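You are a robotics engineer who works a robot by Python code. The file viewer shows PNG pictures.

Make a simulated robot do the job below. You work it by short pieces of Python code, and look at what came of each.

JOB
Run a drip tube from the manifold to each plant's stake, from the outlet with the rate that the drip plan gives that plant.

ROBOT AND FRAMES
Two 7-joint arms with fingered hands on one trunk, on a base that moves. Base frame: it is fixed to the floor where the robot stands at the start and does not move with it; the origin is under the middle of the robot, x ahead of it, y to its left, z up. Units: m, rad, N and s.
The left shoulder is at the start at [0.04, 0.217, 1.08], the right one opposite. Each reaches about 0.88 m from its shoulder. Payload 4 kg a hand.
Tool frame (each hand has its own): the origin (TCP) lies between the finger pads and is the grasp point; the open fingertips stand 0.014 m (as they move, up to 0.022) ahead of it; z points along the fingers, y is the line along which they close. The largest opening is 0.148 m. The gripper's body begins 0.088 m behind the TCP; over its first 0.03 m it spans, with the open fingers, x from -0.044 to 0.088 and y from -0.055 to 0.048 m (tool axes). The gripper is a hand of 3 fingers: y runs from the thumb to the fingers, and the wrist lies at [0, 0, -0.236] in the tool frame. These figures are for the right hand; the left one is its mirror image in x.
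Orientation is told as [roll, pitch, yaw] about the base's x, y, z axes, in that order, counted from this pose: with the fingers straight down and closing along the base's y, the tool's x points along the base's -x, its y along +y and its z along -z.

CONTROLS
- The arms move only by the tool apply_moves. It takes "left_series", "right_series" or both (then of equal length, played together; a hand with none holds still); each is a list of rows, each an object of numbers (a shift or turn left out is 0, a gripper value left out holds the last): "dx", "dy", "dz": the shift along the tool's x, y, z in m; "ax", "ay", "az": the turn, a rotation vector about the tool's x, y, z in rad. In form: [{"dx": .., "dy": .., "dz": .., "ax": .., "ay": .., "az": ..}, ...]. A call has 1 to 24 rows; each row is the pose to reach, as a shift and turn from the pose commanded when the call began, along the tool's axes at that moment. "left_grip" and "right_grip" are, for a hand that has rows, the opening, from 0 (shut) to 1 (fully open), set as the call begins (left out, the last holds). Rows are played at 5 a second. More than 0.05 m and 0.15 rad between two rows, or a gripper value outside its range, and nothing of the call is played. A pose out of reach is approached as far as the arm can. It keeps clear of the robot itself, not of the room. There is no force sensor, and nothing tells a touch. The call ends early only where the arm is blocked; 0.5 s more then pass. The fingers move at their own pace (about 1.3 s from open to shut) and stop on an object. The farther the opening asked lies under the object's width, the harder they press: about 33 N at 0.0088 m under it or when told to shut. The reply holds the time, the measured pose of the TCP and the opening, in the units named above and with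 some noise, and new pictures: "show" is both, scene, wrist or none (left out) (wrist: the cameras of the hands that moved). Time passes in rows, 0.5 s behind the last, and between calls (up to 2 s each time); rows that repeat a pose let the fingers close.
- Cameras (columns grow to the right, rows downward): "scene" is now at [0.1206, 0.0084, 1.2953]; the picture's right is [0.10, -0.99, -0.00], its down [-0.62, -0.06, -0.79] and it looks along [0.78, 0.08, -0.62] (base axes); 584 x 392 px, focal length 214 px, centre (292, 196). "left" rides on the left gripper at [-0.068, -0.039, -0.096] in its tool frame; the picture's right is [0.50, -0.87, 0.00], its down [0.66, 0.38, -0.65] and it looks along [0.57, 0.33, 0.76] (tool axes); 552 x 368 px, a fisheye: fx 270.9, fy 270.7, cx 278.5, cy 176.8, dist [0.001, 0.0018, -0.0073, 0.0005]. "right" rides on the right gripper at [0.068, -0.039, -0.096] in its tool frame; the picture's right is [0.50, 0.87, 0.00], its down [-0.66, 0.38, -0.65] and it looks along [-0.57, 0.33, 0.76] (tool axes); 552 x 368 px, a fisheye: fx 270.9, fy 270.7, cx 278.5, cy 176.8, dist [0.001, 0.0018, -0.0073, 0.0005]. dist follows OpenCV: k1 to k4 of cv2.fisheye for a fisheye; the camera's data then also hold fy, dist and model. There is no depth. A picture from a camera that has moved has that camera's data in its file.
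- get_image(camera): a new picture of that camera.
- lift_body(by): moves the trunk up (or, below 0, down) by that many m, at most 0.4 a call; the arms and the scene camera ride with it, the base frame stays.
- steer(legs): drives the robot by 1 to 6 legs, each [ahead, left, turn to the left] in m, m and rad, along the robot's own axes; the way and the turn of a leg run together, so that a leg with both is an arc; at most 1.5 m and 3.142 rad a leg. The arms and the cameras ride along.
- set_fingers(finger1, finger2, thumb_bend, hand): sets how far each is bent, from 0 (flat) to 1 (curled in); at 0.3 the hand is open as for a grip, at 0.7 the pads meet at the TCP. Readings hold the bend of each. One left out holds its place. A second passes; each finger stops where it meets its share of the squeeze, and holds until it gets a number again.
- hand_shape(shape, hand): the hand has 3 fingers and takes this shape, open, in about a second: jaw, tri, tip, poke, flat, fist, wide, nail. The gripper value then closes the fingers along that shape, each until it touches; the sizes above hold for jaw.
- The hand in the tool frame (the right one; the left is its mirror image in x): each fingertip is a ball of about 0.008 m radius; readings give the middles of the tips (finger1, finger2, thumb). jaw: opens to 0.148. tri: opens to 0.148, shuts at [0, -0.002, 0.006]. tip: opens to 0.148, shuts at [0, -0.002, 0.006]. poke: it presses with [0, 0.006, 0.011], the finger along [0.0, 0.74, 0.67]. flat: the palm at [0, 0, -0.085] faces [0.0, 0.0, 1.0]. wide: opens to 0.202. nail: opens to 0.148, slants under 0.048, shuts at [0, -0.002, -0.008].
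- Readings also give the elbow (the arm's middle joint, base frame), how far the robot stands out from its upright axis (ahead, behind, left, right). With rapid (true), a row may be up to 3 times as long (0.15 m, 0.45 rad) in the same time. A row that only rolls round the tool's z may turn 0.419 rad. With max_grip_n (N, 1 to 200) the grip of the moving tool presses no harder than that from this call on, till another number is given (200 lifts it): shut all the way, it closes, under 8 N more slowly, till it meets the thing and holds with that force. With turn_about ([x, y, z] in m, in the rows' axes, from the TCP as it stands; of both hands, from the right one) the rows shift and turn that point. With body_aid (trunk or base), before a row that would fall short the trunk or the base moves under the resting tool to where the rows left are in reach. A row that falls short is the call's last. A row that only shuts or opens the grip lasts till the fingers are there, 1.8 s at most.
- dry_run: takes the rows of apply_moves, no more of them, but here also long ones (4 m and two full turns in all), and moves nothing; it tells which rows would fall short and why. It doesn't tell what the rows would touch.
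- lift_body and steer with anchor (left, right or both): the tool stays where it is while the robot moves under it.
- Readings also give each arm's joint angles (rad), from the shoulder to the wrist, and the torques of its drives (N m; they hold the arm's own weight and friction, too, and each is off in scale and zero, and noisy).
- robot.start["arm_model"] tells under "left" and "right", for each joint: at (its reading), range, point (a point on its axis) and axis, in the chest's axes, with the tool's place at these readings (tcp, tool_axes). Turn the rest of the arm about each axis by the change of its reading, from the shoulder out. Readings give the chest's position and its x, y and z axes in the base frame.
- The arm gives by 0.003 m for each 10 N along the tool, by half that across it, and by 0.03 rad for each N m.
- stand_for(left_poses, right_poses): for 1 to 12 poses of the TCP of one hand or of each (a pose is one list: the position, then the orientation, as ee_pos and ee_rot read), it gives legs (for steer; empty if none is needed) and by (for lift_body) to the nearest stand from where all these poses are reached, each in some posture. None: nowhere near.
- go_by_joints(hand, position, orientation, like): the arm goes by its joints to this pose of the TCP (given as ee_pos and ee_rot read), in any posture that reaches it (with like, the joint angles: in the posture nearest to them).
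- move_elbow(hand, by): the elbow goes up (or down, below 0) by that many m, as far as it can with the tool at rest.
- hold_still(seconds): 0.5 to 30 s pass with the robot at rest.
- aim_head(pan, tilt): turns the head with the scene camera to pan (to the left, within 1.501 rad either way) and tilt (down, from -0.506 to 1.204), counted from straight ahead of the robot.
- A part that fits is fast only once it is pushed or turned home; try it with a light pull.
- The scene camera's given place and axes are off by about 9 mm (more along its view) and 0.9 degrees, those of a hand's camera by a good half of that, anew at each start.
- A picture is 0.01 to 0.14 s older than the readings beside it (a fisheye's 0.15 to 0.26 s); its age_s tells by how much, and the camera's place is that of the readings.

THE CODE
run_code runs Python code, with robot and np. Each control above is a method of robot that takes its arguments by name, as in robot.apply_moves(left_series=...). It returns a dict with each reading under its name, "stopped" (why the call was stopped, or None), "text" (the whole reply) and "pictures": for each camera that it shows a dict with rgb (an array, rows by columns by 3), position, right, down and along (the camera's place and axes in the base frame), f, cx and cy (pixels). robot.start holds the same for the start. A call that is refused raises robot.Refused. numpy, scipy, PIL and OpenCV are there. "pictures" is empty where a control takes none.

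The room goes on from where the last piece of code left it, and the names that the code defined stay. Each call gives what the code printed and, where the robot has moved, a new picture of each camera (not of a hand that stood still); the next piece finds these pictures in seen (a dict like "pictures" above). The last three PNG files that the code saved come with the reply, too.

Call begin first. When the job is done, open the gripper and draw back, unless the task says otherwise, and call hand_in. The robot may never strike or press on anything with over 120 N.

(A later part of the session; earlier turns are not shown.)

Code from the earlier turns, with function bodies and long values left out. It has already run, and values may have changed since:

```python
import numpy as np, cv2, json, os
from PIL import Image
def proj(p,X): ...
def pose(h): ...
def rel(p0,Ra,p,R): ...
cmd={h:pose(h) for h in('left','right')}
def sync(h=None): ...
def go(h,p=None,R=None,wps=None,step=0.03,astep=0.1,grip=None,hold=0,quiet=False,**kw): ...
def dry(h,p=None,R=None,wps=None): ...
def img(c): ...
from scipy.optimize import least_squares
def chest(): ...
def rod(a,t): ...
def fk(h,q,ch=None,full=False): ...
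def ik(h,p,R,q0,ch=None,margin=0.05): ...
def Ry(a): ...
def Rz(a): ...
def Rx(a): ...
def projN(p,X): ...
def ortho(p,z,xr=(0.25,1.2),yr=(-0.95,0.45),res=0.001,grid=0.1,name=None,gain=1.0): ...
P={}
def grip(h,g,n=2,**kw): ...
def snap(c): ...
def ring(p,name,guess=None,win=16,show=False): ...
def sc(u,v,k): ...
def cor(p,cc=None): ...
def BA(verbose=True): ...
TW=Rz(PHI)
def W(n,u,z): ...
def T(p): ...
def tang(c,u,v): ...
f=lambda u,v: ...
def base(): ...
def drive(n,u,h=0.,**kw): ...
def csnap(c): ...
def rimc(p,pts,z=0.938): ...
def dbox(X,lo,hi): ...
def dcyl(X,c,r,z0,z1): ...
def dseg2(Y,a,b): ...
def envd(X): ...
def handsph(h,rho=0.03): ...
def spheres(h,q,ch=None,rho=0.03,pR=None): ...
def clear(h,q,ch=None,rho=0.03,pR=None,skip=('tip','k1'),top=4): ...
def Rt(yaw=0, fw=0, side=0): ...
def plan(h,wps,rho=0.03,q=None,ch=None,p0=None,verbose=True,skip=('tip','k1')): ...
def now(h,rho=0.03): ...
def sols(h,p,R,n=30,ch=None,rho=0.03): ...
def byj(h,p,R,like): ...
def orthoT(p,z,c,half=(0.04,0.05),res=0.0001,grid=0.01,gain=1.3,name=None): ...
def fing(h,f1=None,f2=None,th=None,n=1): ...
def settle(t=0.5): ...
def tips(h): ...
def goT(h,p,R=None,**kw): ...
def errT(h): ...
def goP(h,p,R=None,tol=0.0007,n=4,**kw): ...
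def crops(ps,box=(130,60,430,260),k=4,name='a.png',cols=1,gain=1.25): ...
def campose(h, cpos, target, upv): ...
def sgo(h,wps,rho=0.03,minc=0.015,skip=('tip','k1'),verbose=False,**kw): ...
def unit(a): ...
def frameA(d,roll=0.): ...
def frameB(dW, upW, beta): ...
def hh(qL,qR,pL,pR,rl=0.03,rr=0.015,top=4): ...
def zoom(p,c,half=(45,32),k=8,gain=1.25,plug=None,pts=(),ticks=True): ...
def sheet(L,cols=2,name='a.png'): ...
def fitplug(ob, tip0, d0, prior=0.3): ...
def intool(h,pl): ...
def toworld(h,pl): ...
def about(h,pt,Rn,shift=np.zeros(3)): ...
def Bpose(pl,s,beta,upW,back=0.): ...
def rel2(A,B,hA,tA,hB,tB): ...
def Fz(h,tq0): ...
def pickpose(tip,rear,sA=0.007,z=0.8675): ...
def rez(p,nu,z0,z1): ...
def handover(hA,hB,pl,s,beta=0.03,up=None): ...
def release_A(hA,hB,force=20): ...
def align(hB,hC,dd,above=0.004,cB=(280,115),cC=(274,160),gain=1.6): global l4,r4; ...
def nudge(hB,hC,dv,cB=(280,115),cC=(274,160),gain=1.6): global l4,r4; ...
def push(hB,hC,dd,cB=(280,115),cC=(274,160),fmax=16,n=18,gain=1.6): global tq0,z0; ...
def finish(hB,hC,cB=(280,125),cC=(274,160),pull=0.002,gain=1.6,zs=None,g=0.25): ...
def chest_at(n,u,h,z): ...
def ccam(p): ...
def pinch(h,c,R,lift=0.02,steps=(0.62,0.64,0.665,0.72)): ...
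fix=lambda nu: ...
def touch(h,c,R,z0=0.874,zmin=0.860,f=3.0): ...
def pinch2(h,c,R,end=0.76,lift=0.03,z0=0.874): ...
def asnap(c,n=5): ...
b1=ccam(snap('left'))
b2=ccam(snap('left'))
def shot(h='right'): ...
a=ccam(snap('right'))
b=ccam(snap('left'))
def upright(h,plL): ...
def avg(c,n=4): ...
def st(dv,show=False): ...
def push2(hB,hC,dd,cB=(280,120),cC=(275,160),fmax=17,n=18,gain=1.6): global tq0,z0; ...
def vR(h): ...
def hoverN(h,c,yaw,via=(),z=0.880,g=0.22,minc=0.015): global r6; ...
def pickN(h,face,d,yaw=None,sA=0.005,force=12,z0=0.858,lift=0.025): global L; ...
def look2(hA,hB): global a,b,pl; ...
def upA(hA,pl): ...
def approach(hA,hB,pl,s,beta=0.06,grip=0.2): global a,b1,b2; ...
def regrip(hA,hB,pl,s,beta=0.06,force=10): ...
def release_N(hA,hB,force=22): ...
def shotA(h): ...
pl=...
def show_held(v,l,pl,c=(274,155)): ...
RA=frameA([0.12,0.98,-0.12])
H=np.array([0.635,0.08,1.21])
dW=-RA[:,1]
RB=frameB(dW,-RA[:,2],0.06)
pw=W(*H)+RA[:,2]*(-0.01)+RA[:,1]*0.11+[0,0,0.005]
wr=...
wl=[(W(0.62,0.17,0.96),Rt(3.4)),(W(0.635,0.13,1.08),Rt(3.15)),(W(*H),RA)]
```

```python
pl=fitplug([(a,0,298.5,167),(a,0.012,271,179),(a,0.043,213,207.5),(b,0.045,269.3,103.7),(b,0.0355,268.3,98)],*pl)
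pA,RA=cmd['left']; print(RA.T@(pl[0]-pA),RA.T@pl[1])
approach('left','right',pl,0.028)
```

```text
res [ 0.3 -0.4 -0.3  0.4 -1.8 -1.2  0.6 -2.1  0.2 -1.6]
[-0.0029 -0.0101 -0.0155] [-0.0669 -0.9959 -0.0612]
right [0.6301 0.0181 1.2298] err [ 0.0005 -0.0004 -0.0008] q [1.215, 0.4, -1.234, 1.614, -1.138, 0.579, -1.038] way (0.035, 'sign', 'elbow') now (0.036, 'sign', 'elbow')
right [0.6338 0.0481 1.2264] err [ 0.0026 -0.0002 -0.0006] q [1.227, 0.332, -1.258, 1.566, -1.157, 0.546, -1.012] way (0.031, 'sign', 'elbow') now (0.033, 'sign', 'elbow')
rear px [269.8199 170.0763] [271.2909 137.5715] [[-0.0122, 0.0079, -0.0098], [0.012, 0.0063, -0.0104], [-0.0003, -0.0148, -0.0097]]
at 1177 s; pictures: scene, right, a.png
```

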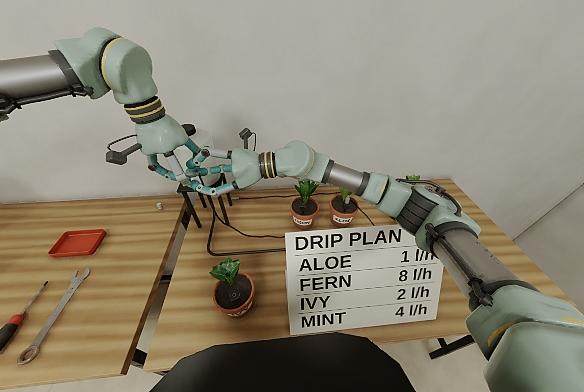

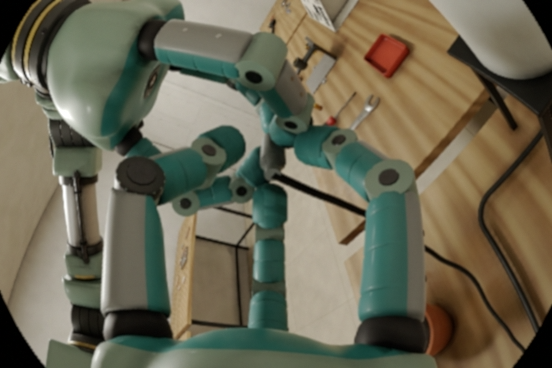

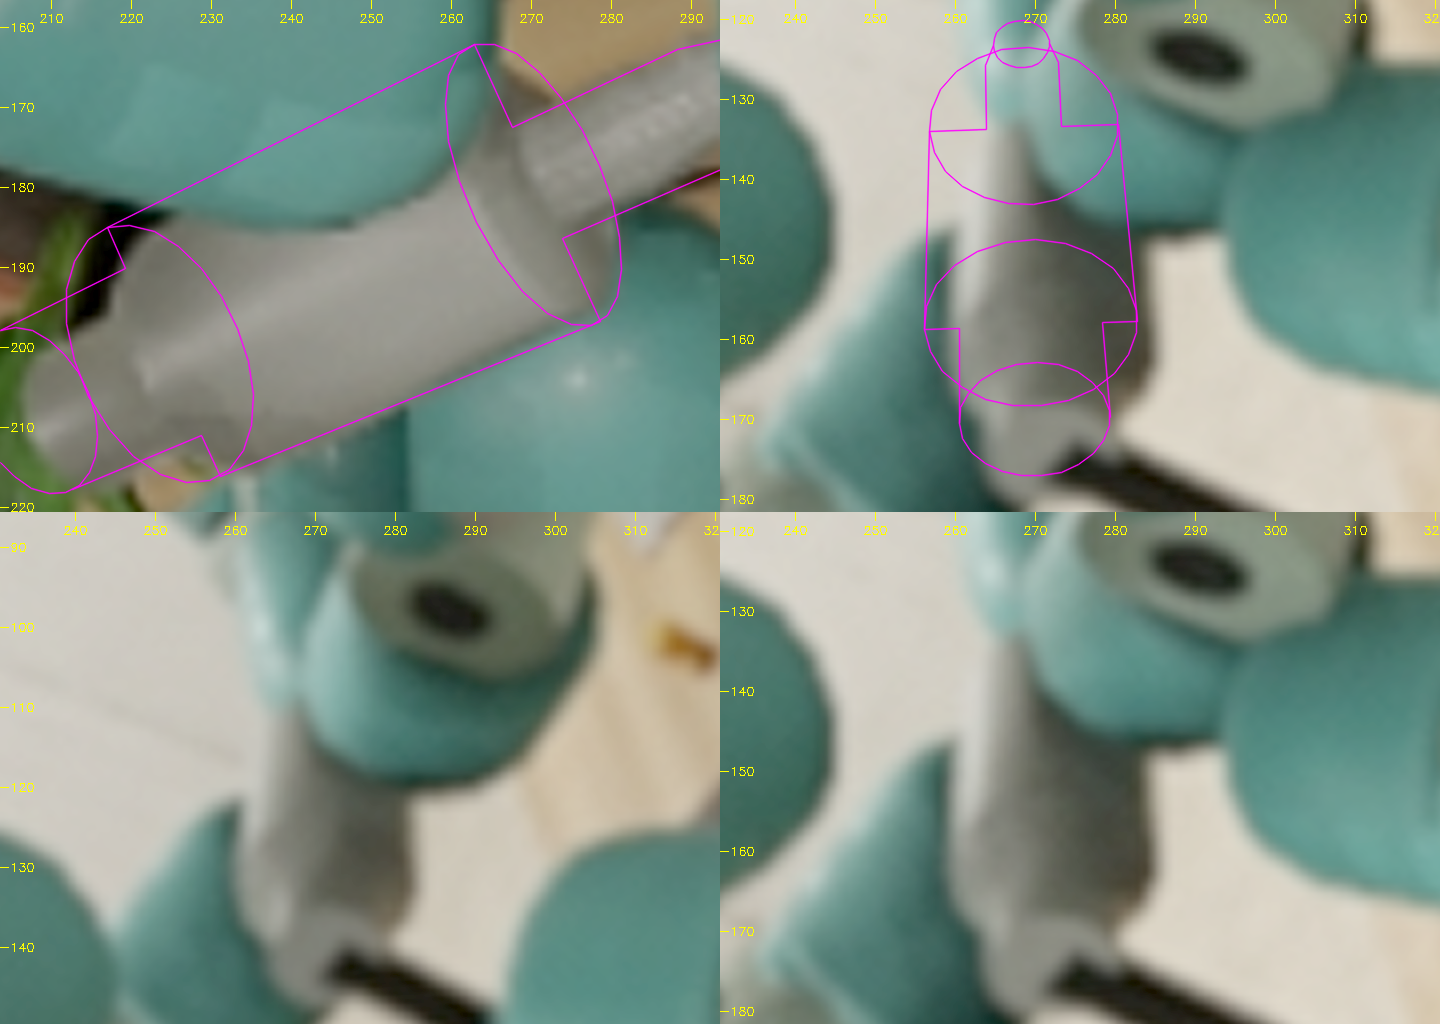

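```python
def fitplug2(obA,obB,tip0,d0):
    def f(x):
        tip=x[:3]; dd=unit(x[3:6]); off=x[6:]; r=[]
        for ob,o in((obA,off),(obB,0*off)):
            for p,s,u,v in ob:
                if s is None:
                    A,B=proj(p,tip+o),proj(p,tip+o-0.045*dd); t=unit(B-A); r+=[t[0]*(v-A[1])-t[1]*(u-A[0])]
                else: r+=list(proj(p,tip+o-dd*s)-[u,v])
        return np.r_[r,off/0.003,10*(np.linalg.norm(x[3:6])-1)]
    s=least_squares(f,np.r_[tip0,unit(d0),0,0,0],x_scale=[.001]*3+[.05]*3+[.001]*3); print('res',s.fun[:-4].round(1),'off',T(s.x[6:]))
    return s.x[:3],unit(s.x[3:6])
pl=fitplug2([(a,0,298.5,167),(a,0.012,271,179),(a,0.043,213,207.5)],[(b1,0.045,271.8,174.5),(b2,0.045,271.5,141),(b1,0.0355,272,162),(b2,0.0355,271.3,132),(b1,None,271.7,147)],*pl)
pB,RB=cmd['right']; print(RB.T@(pl[0]-0.045*pl[1]-pB),RB.T@pl[1])
regrip('left','right',pl,0.0205,beta=0.09)
```

```text
res [-0.1 -0.4  0.3  0.5 -0.3 -0.2 -0.7 -0.2  0.9 -0.2 -0.7  0.2  1.2  0.1
 -0.2] off [ 0.0022  0.0009 -0.0008]
[-0.0002  0.0012 -0.0035] [ 0.0074 -0.0209  0.9998]
shift in tool [-0.0001  0.0007  0.005 ]
right [0.632  0.0511 1.2235] err [ 0.0007 -0.0021 -0.0023] q [1.306, 0.333, -1.349, 1.569, -1.173, 0.517, -0.918] way (0.049, 'sign', 'elbow') now (0.056, 'sign', 'elbow')
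[[0.0103, 0.0087, 0.0063], [-0.0097, 0.007, 0.0059], [0.0001, -0.012, 0.0051]] 0.0079 [[-0.0124, 0.0082, -0.0104], [0.012, 0.0063, -0.0104], [-0.0003, -0.0148, -0.0097]]
at 1184 s; pictures: scene, right, a.png
```

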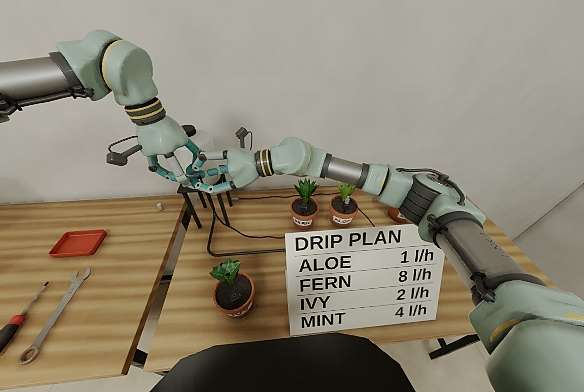

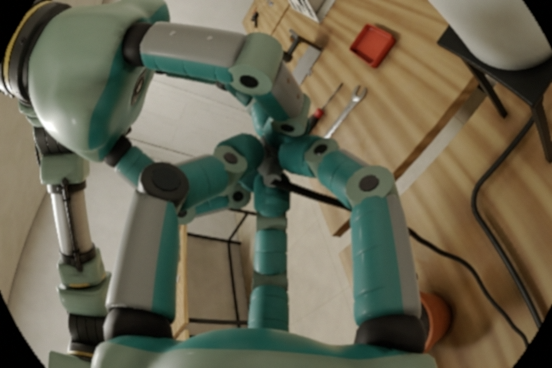

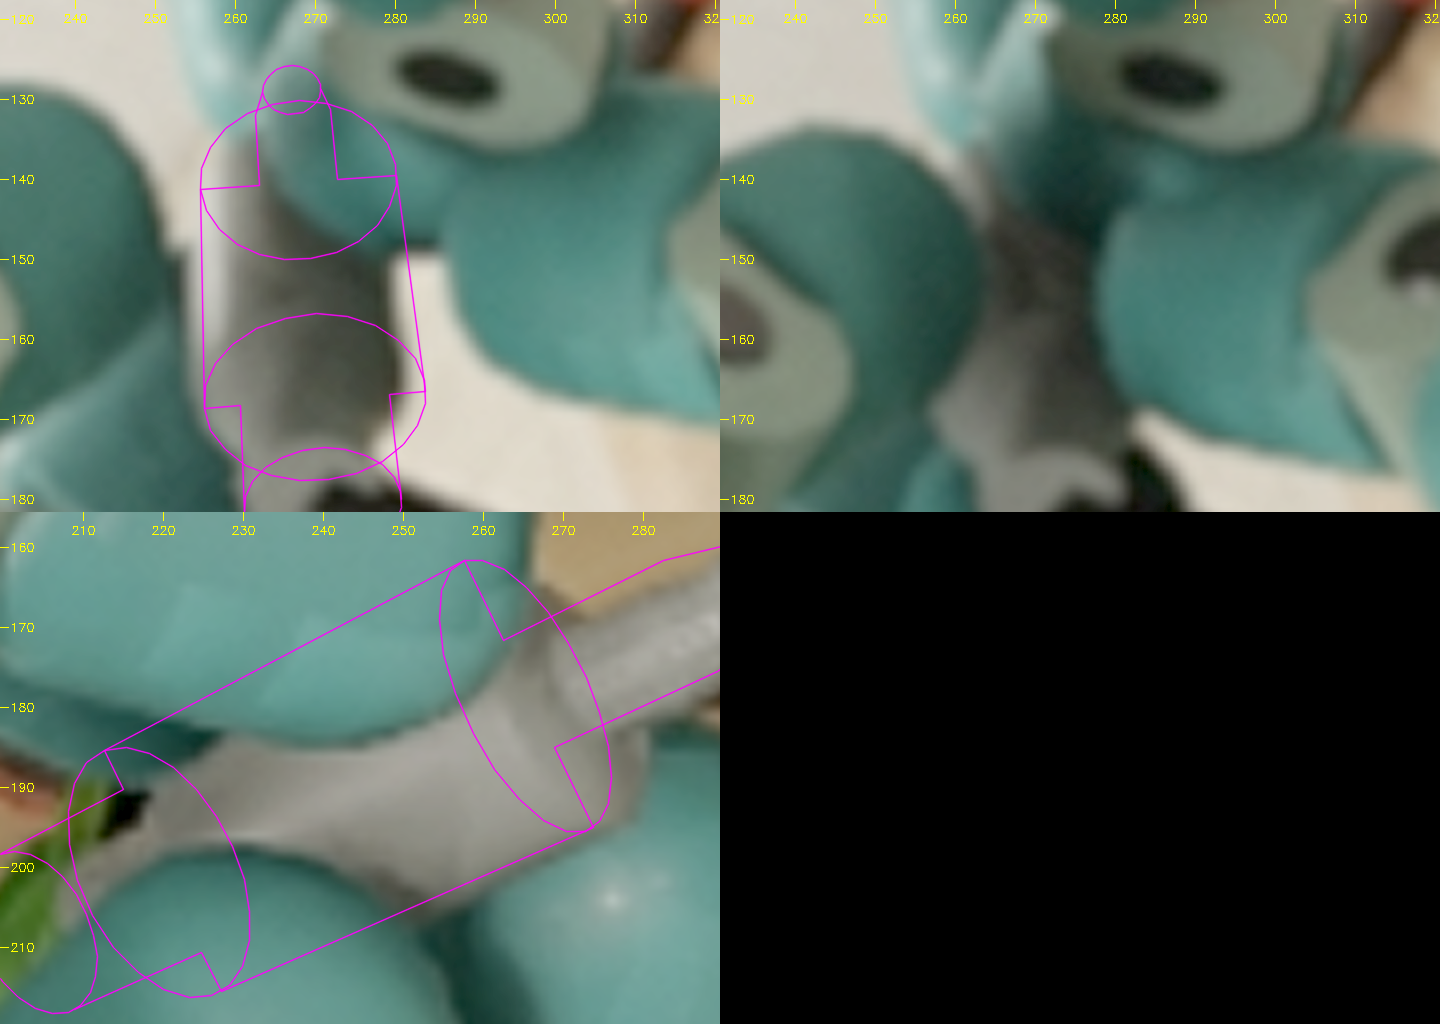

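```python
v,l=release_N('left','right'); show_held(v,l,pl)
sgo('left',[(W(0.58,0.22,1.29),Rt(3.0)),(W(0.52,0.28,1.26),Rt(2.8))],grip=0.5)
S=T(P['ivy']); Rr=Rt(3.04)
wr=[(W(0.61,0.0,1.21),TW@Rx(0.8)@TW.T@Rr),(W(0.57,-0.04,1.19),Rr),(W(0.48,-0.04,1.15),Rr),(W(S[0],S[1],1.09),Rr),(W(S[0],S[1],1.01),Rr)]
plan('right',wr)
```

```text
[[0.0101, 0.0072, 0.0063], [-0.0103, 0.0056, 0.0053], [0.0001, -0.012, 0.0051]] 0.0078
[[0.0104, 0.0072, 0.0063], [-0.0103, 0.0056, 0.0053], [0.0001, -0.012, 0.0051]] 0.0084 [[-0.0193, 0.011, -0.008], [0.0202, 0.0114, -0.0085], [0.0002, -0.0225, -0.0077]]
left [0.6386 0.1137 1.2509] err [-0.0007 -0.0012 -0.0002] q [2.032, 0.689, -1.838, 1.468, -1.742, 1.902, 1.588] way (0.079, 'tank', 'k2') now (0.086, 'tank', 'k2')
[[0.011, 0.0078, 0.0058], [-0.0103, 0.0056, 0.0053], [0.0001, -0.012, 0.0051]] 0.0081
left [0.521  0.2758 1.2612] err [ 0.001  -0.0042  0.0012] q [2.356, 1.121, -2.063, 1.824, -1.937, 2.115, 1.154] way (0.105, 'tank', 'k2') now (0.215, 'tank', 'k2')
[0.61 0.   1.21] ik 0.000 q [ 1.74  0.33 -1.68  1.58 -1.3   0.9  -0.63] elb [ 0.49 -0.42  1.39] 
   way [(0.106, 'sign', 'elbow'), (0.113, 'tank', 'k2'), (0.162, 'ivy_plant', 'k2')] end [(0.133, 'tank', 'cam'), (0.139, 'sign', 'k2')]
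[ 0.57 -0.04  1.19] ik 0.000 q [ 2.09 -0.04 -2.01  1.43 -1.39  1.48 -0.64] elb [ 0.46 -0.29  1.5 ] 
   way [(0.126, 'sign', 'k2'), (0.127, 'tank', 'cam'), (0.175, 'ivy_plant', 'k2')] end [(0.126, 'sign', 'k2'), (0.127, 'tank', 'cam')]
[ 0.48 -0.04  1.15] ik 0.000 q [ 2.09 -0.02 -1.97  1.81 -1.47  1.29 -0.22] elb [ 0.46 -0.29  1.5 ] 
   way [(0.09, 'sign', 'k2'), (0.134, 'ivy_plant', 'k2'), (0.185, 'strut', 'k2')] end [(0.09, 'sign', 'k2'), (0.134, 'ivy_plant', 'k2')]
[ 0.4452 -0.0085  1.09  ] ik 0.000 q [ 1.99 -0.15 -2.01  1.84 -1.57  1.18  0.  ] elb [ 0.47 -0.25  1.47] 
   way [(0.075, 'ivy_plant', 'k2'), (0.1, 'sign', 'k2'), (0.132, 'ivy_stake', 'k2')] end [(0.075, 'ivy_plant', 'k2'), (0.1, 'sign', 'k2')]
[ 0.4452 -0.0085  1.01  ] ik 0.000 q [ 1.84 -0.2  -2.13  1.8  -1.7   1.08  0.11] elb [ 0.48 -0.23  1.41] 
   way [(0.004, 'ivy_plant', 'k2'), (0.057, 'ivy_stake', 'k2'), (0.092, 'sign', 'k2')] end [(0.004, 'ivy_plant', 'k2'), (0.057, 'ivy_stake', 'k2')]
at 1196 s; pictures: scene, left, a.png
```

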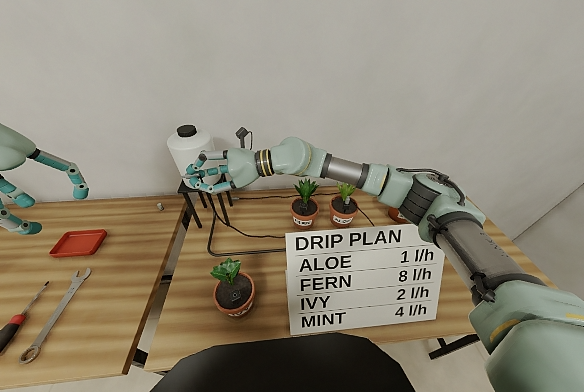

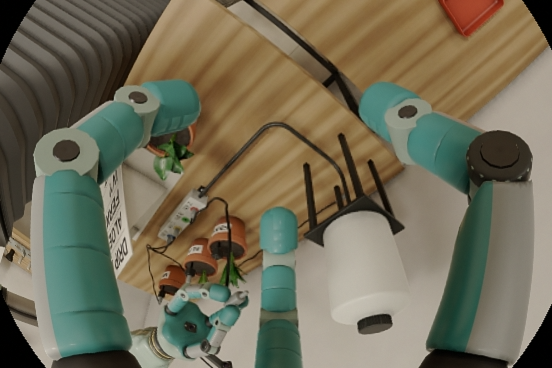

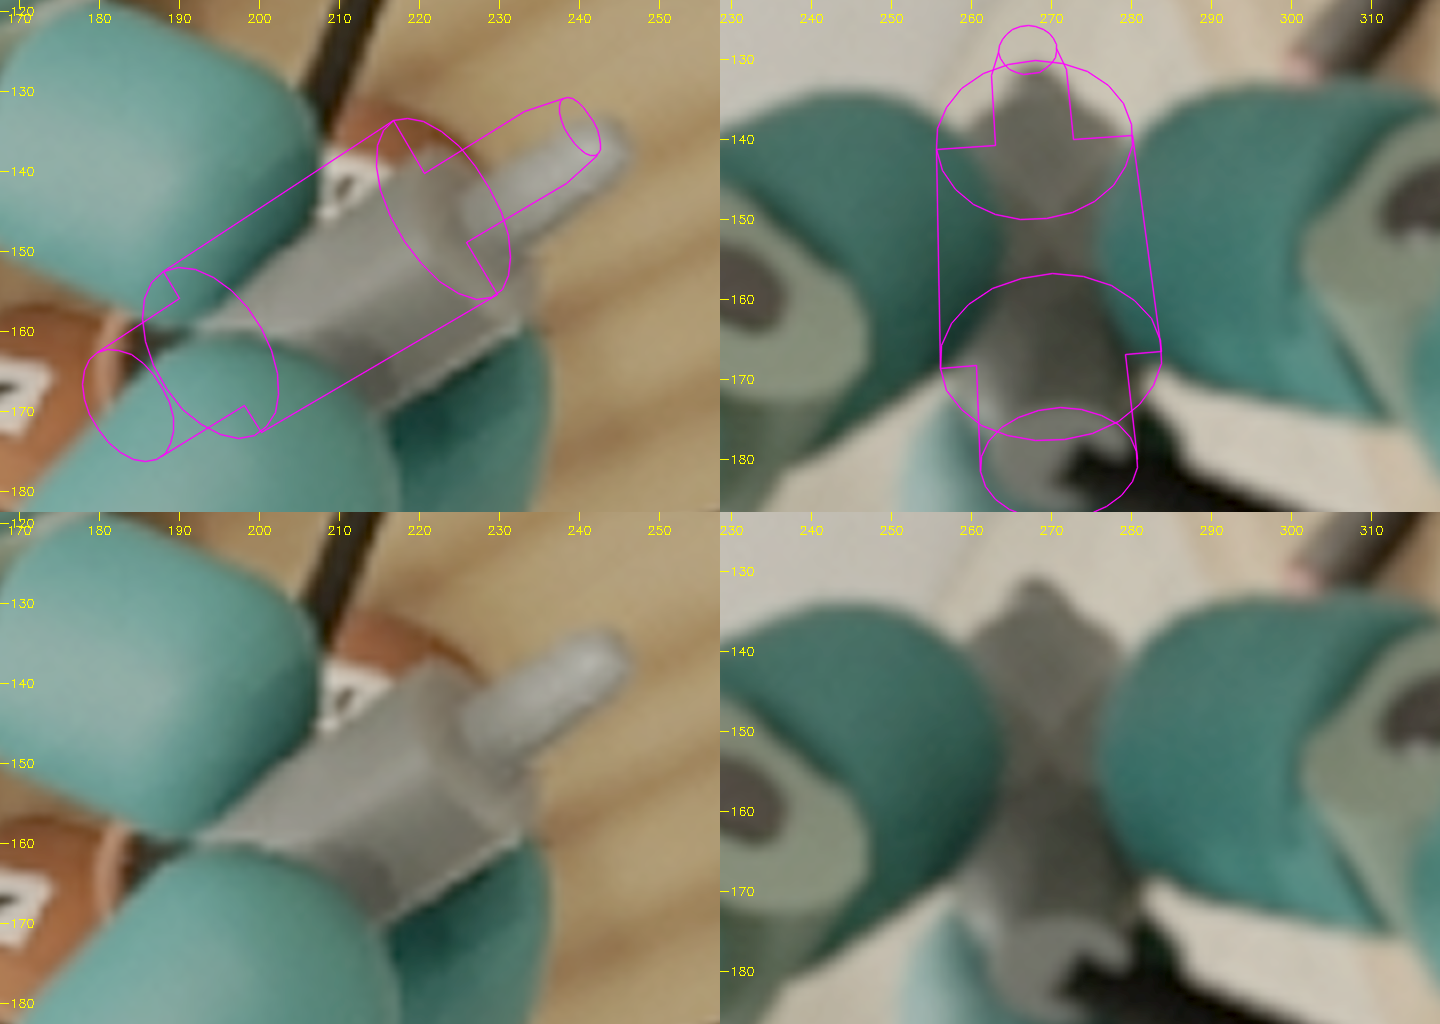

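```python
plL=(np.array([0,-0.0005,0.035]),np.array([0,0,1.]))
sgo('right',wr[:4],step=0.018,astep=0.1)
cp=campose('left',np.array([0.42,0.25,1.08]),[S[0],S[1],1.015],[0,0,-1]); print(T(cp[0]))
wl=[(cp[0]+W(0.02,0.08,0.1),cp[1]),cp]
plan('left',wl,rho=0.05)
sgo('left',wl,rho=0.05,step=0.025)
go('right',W(S[0],S[1],1.04),quiet=True,step=0.008); settle()
l4=ccam(snap('right')); r4=ccam(snap('left'))
cC=proj(r4,P['ivy']+[0,0,0.022]); print(cC)
sheet([zoom(l4,(272,145),(36,45),10,gain=1.5),zoom(r4,cC,(36,45),10,gain=1.5)])
```

```text
right [ 0.4459 -0.0102  1.0897] err [ 0.0007 -0.0017 -0.0003] q [2.014, -0.155, -2.019, 1.847, -1.541, 1.161, 0.007] way (0.075, 'ivy_plant', 'k2') now (0.075, 'ivy_plant', 'k2')
[0.4318 0.1312 1.0465]
[0.4518 0.2112 1.1465] ik 0.000 q [ 2.07  1.52 -2.06  2.08 -1.45  1.44  0.67] elb [0.19 0.47 1.34] 
   way [(0.21, 'ivy_plant', 'k2'), (0.267, 'tank', 'k2'), (0.273, 'ivy_stake', 'k2')] end [(0.21, 'ivy_plant', 'k2'), (0.267, 'tank', 'k2')]
[0.4318 0.1312 1.0465] ik 0.000 q [ 1.81  1.37 -2.2   2.27 -1.58  0.88  1.06] elb [0.24 0.46 1.33] 
   way [(0.096, 'ivy_plant', 'k2'), (0.145, 'ivy_stake', 'k2'), (0.158, 'ivy', 'k2')] end [(0.096, 'ivy_plant', 'k2'), (0.145, 'ivy_stake', 'k2')]
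left [0.4333 0.1305 1.0455] err [ 0.0015 -0.0007 -0.001 ] q [1.726, 1.389, -2.103, 2.278, -1.599, 0.908, 1.059] way (0.096, 'ivy_plant', 'k2') now (0.094, 'ivy_plant', 'k2')
[279.3074 164.4966]
at 1210 s; pictures: scene, right, left, a.png
```

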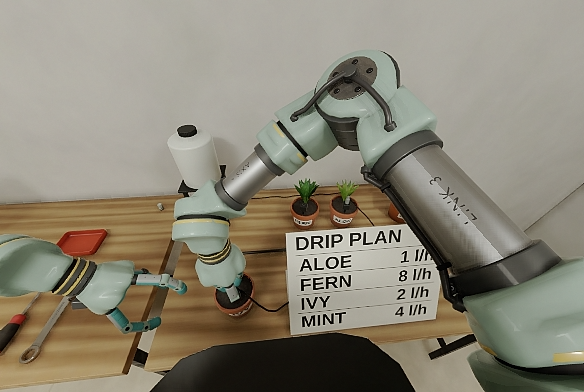

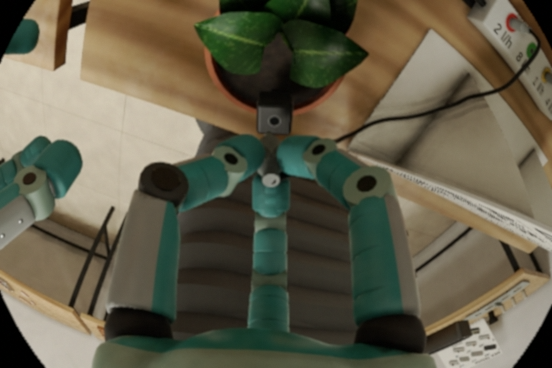

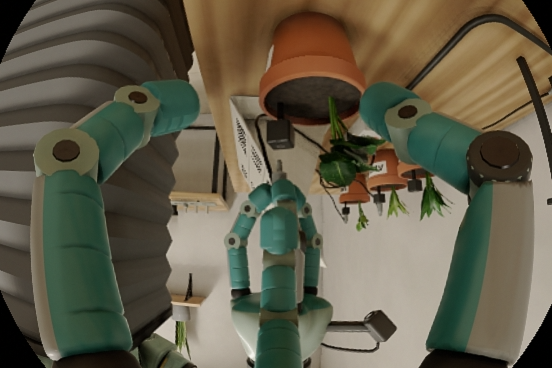

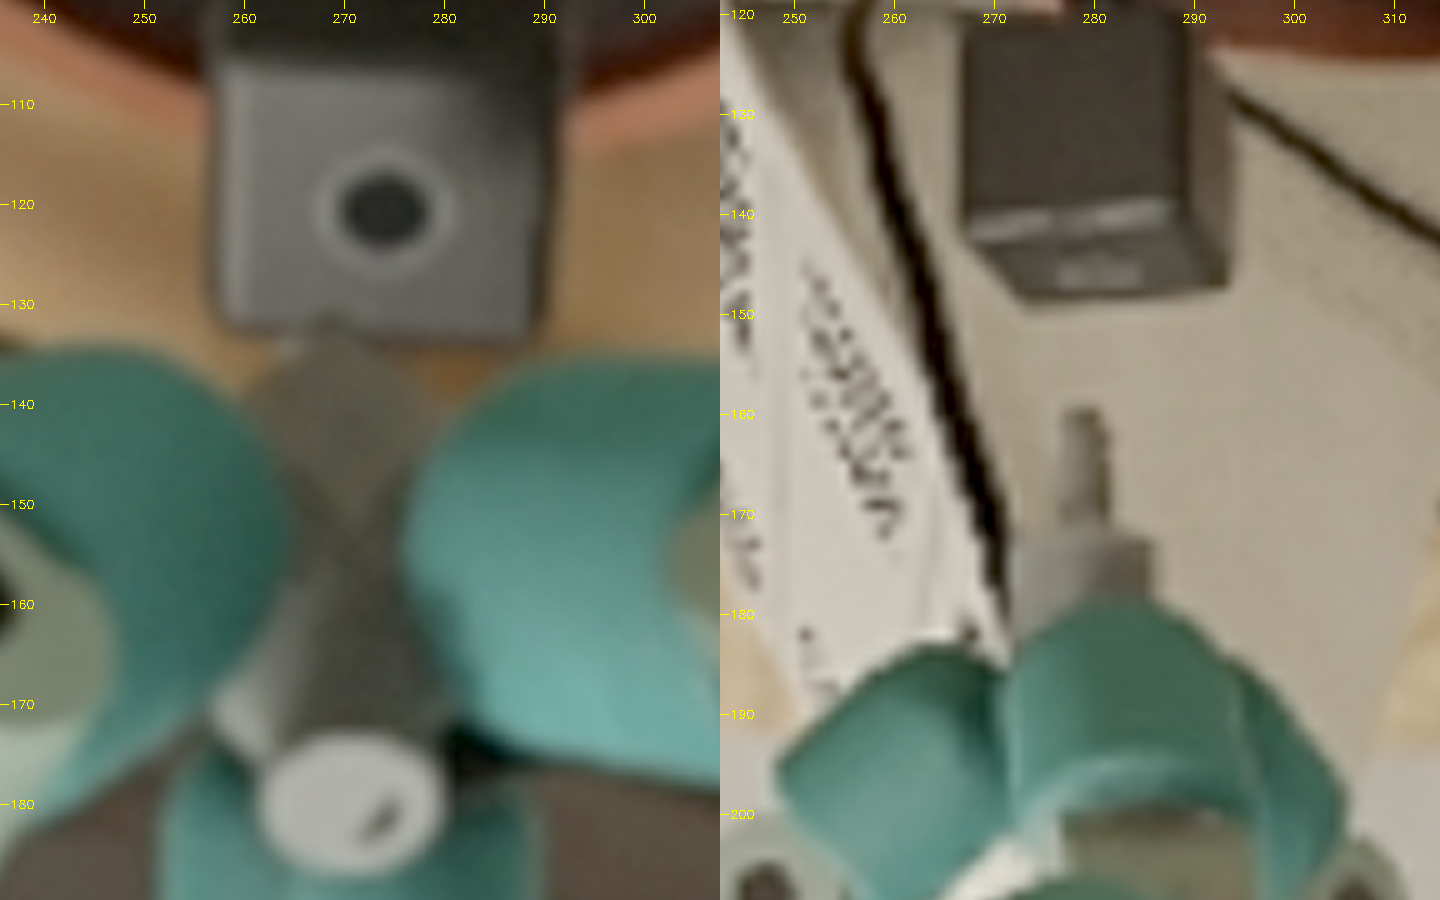

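```python
pB,RB=cmd['right']
dd=rel2(l4,r4,(274,120.7),(268.7,134),(280.4,145.6),(279,160))
plB=fitplug2([(r4,0,279,160),(r4,0.012,278.9,173.3)],[(l4,0,268.7,134),(l4,0.045,270.7,180)],pB+RB@plL[0],RB@plL[1])
print((RB.T@(plB[0]-pB),RB.T@plB[1]),T(plB[1]))
nudge('right','left',(-dd[0],-dd[1],0.005-dd[2]),cB=(270,132),cC=(280,156),gain=1.4)
```

```text
hole [ 0.4455 -0.0101  0.9885] tip-hole mm [-1.5833  2.491  15.7172] [array([ 0.1, -1.3]), array([-0.7,  0.4])] [array([ 0.2, -1.6]), array([-0.9,  0.6])]
res [-0.5  0.5  0.4 -0.5  0.  -0.2 -0.   0.1] off [ 0.0011  0.0004 -0.0005]
(array([-0.002 , -0.0005,  0.0353]), array([-0.0708, -0.0205,  0.9973])) [-0.0684  0.0275 -0.9973]
cmd [ 0.4467 -0.011   1.0293] err [ 0.0004 -0.0005 -0.0011]
at 1211 s; pictures: scene, right, a.png
```

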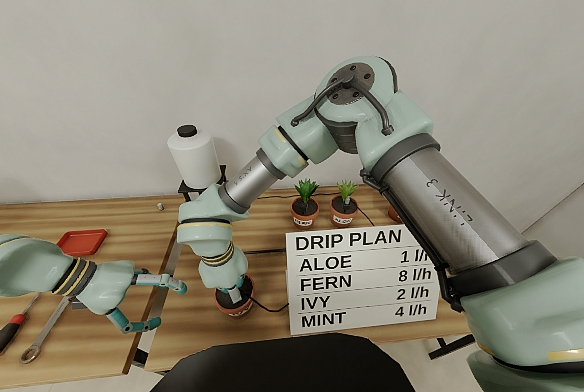

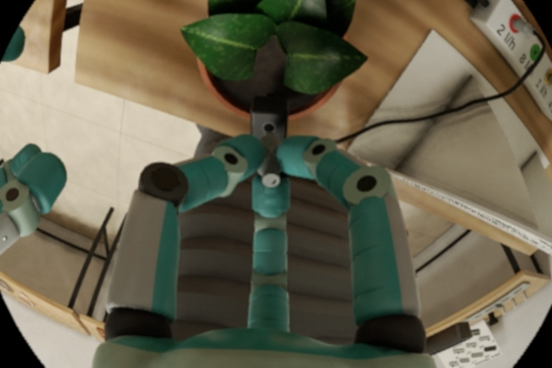

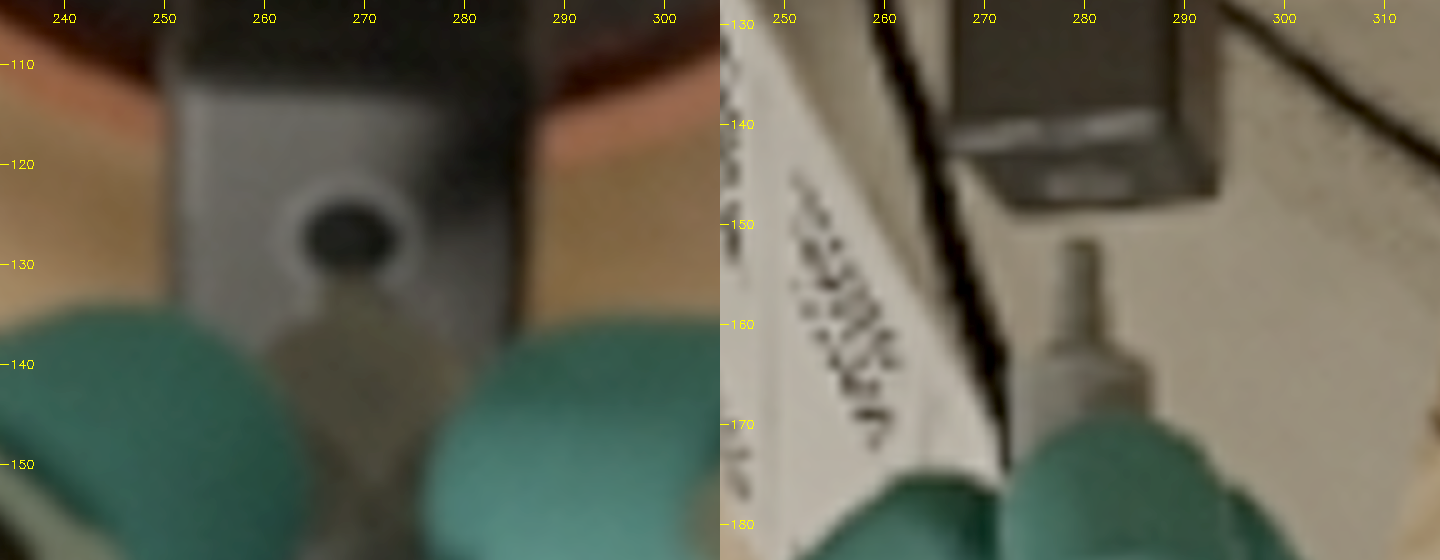

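```python
dd=rel2(l4,r4,(268.5,127.3),(268.7,133.8),(280.5,145.8),(279.6,152))
ok=push2('right','left',dd,cB=(270,135),cC=(280,156),gain=1.4,fmax=15)
```

```text
hole [ 0.448  -0.0103  0.9886] tip-hole mm [-0.7018 -0.6814  6.1999] [array([ 0.3, -2.6]), array([-1.4,  0.9])] [array([ 0.3, -2.6]), array([-1.4,  0.9])]
cmd 0.0 depth -1.6 [ 0.3 -0.6  0.2] 0.0084
cmd 2.0 depth 0.8 [-0.2 -1.3  2. ] 0.0084
cmd 4.0 depth 3.4 [1.  0.4 2.1] 0.0084
cmd 6.0 depth 4.5 [-0.   0.9  3.3] 0.0086
cmd 8.0 depth 5.7 [0.9 0.7 5. ] 0.0087
cmd 10.0 depth 7.1 [0.6 1.1 6.6] 0.0087
cmd 12.0 depth 9.0 [-0.1  1.3  3.8] 0.0088
cmd 14.0 depth 11.1 [-2.1  0.4  8.4] 0.0088
cmd 16.0 depth 11.3 [-0.1 -0.1 10.7] 0.0088
cmd 18.0 depth 11.5 [-1.3 -0.1 13.9] 0.0089
cmd 20.0 depth 12.7 [-1.4 -1.3 18.5] 0.0091
at 1220 s; pictures: scene, right, a.png
```

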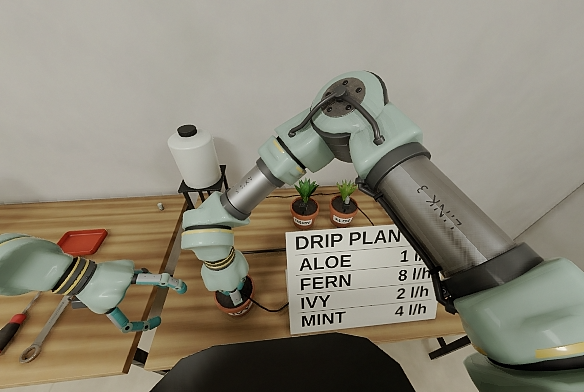

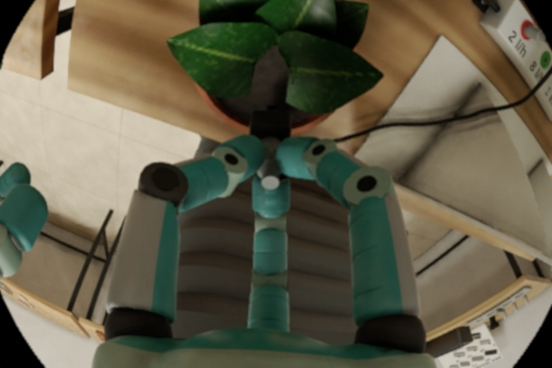

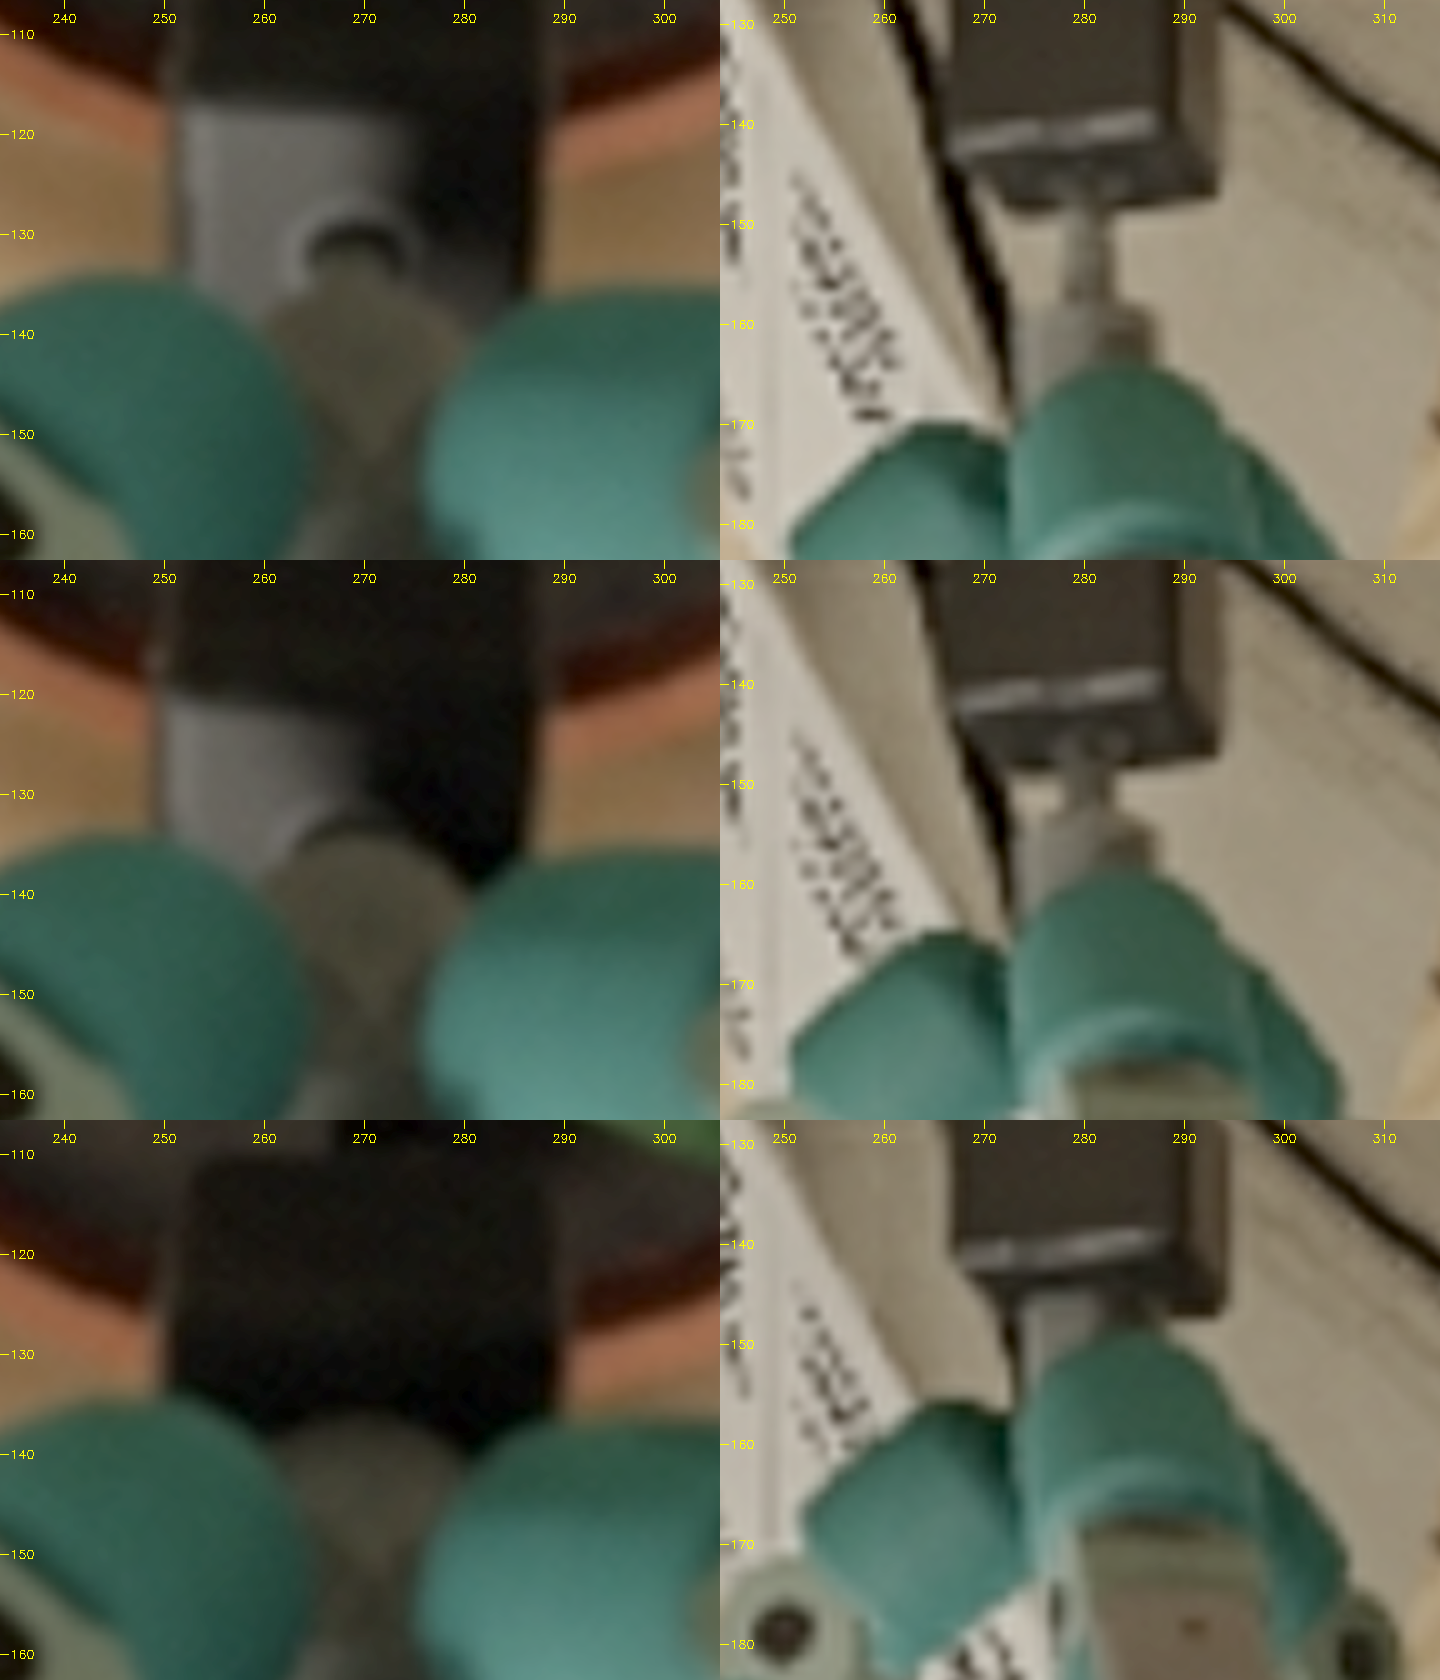

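```python
finish('right','left',cB=(270,138),cC=(280,156),zs=z0-0.012,g=0.2,pull=0.002,gain=1.5)
p,R=cmd['right']
sgo('right',[(p+[0,0,0.06],R),(p+W(0.03,0.0,0.22),R)],step=0.018,minc=0.0); settle()
r5=avg('left'); Image.fromarray(zoom(r5,(280,160),(45,40),10,gain=1.5)).save('b.png')
```

```text
-0.003 depth 13.0 [-0.5  1.6  7.2]
0.0 depth 12.6 [-1.7  2.4 -0.8]
0.002 depth 11.7 [-0.5  0.9 -5.1]
-0.005 depth 12.5 [-1.9 -1.4  9.9]
-0.0005 depth 12.0 [-0.7  1.3 -1.1]
right [ 0.4784 -0.0109  1.2276] err [ 0.001  -0.0006 -0.003 ] q [2.206, -0.065, -1.862, 1.66, -1.358, 1.477, -0.379] way (0.028, 'ivy_plant', 'k2') now (0.168, 'sign', 'k2')
at 1229 s; pictures: scene, right, a.png, b.png
```

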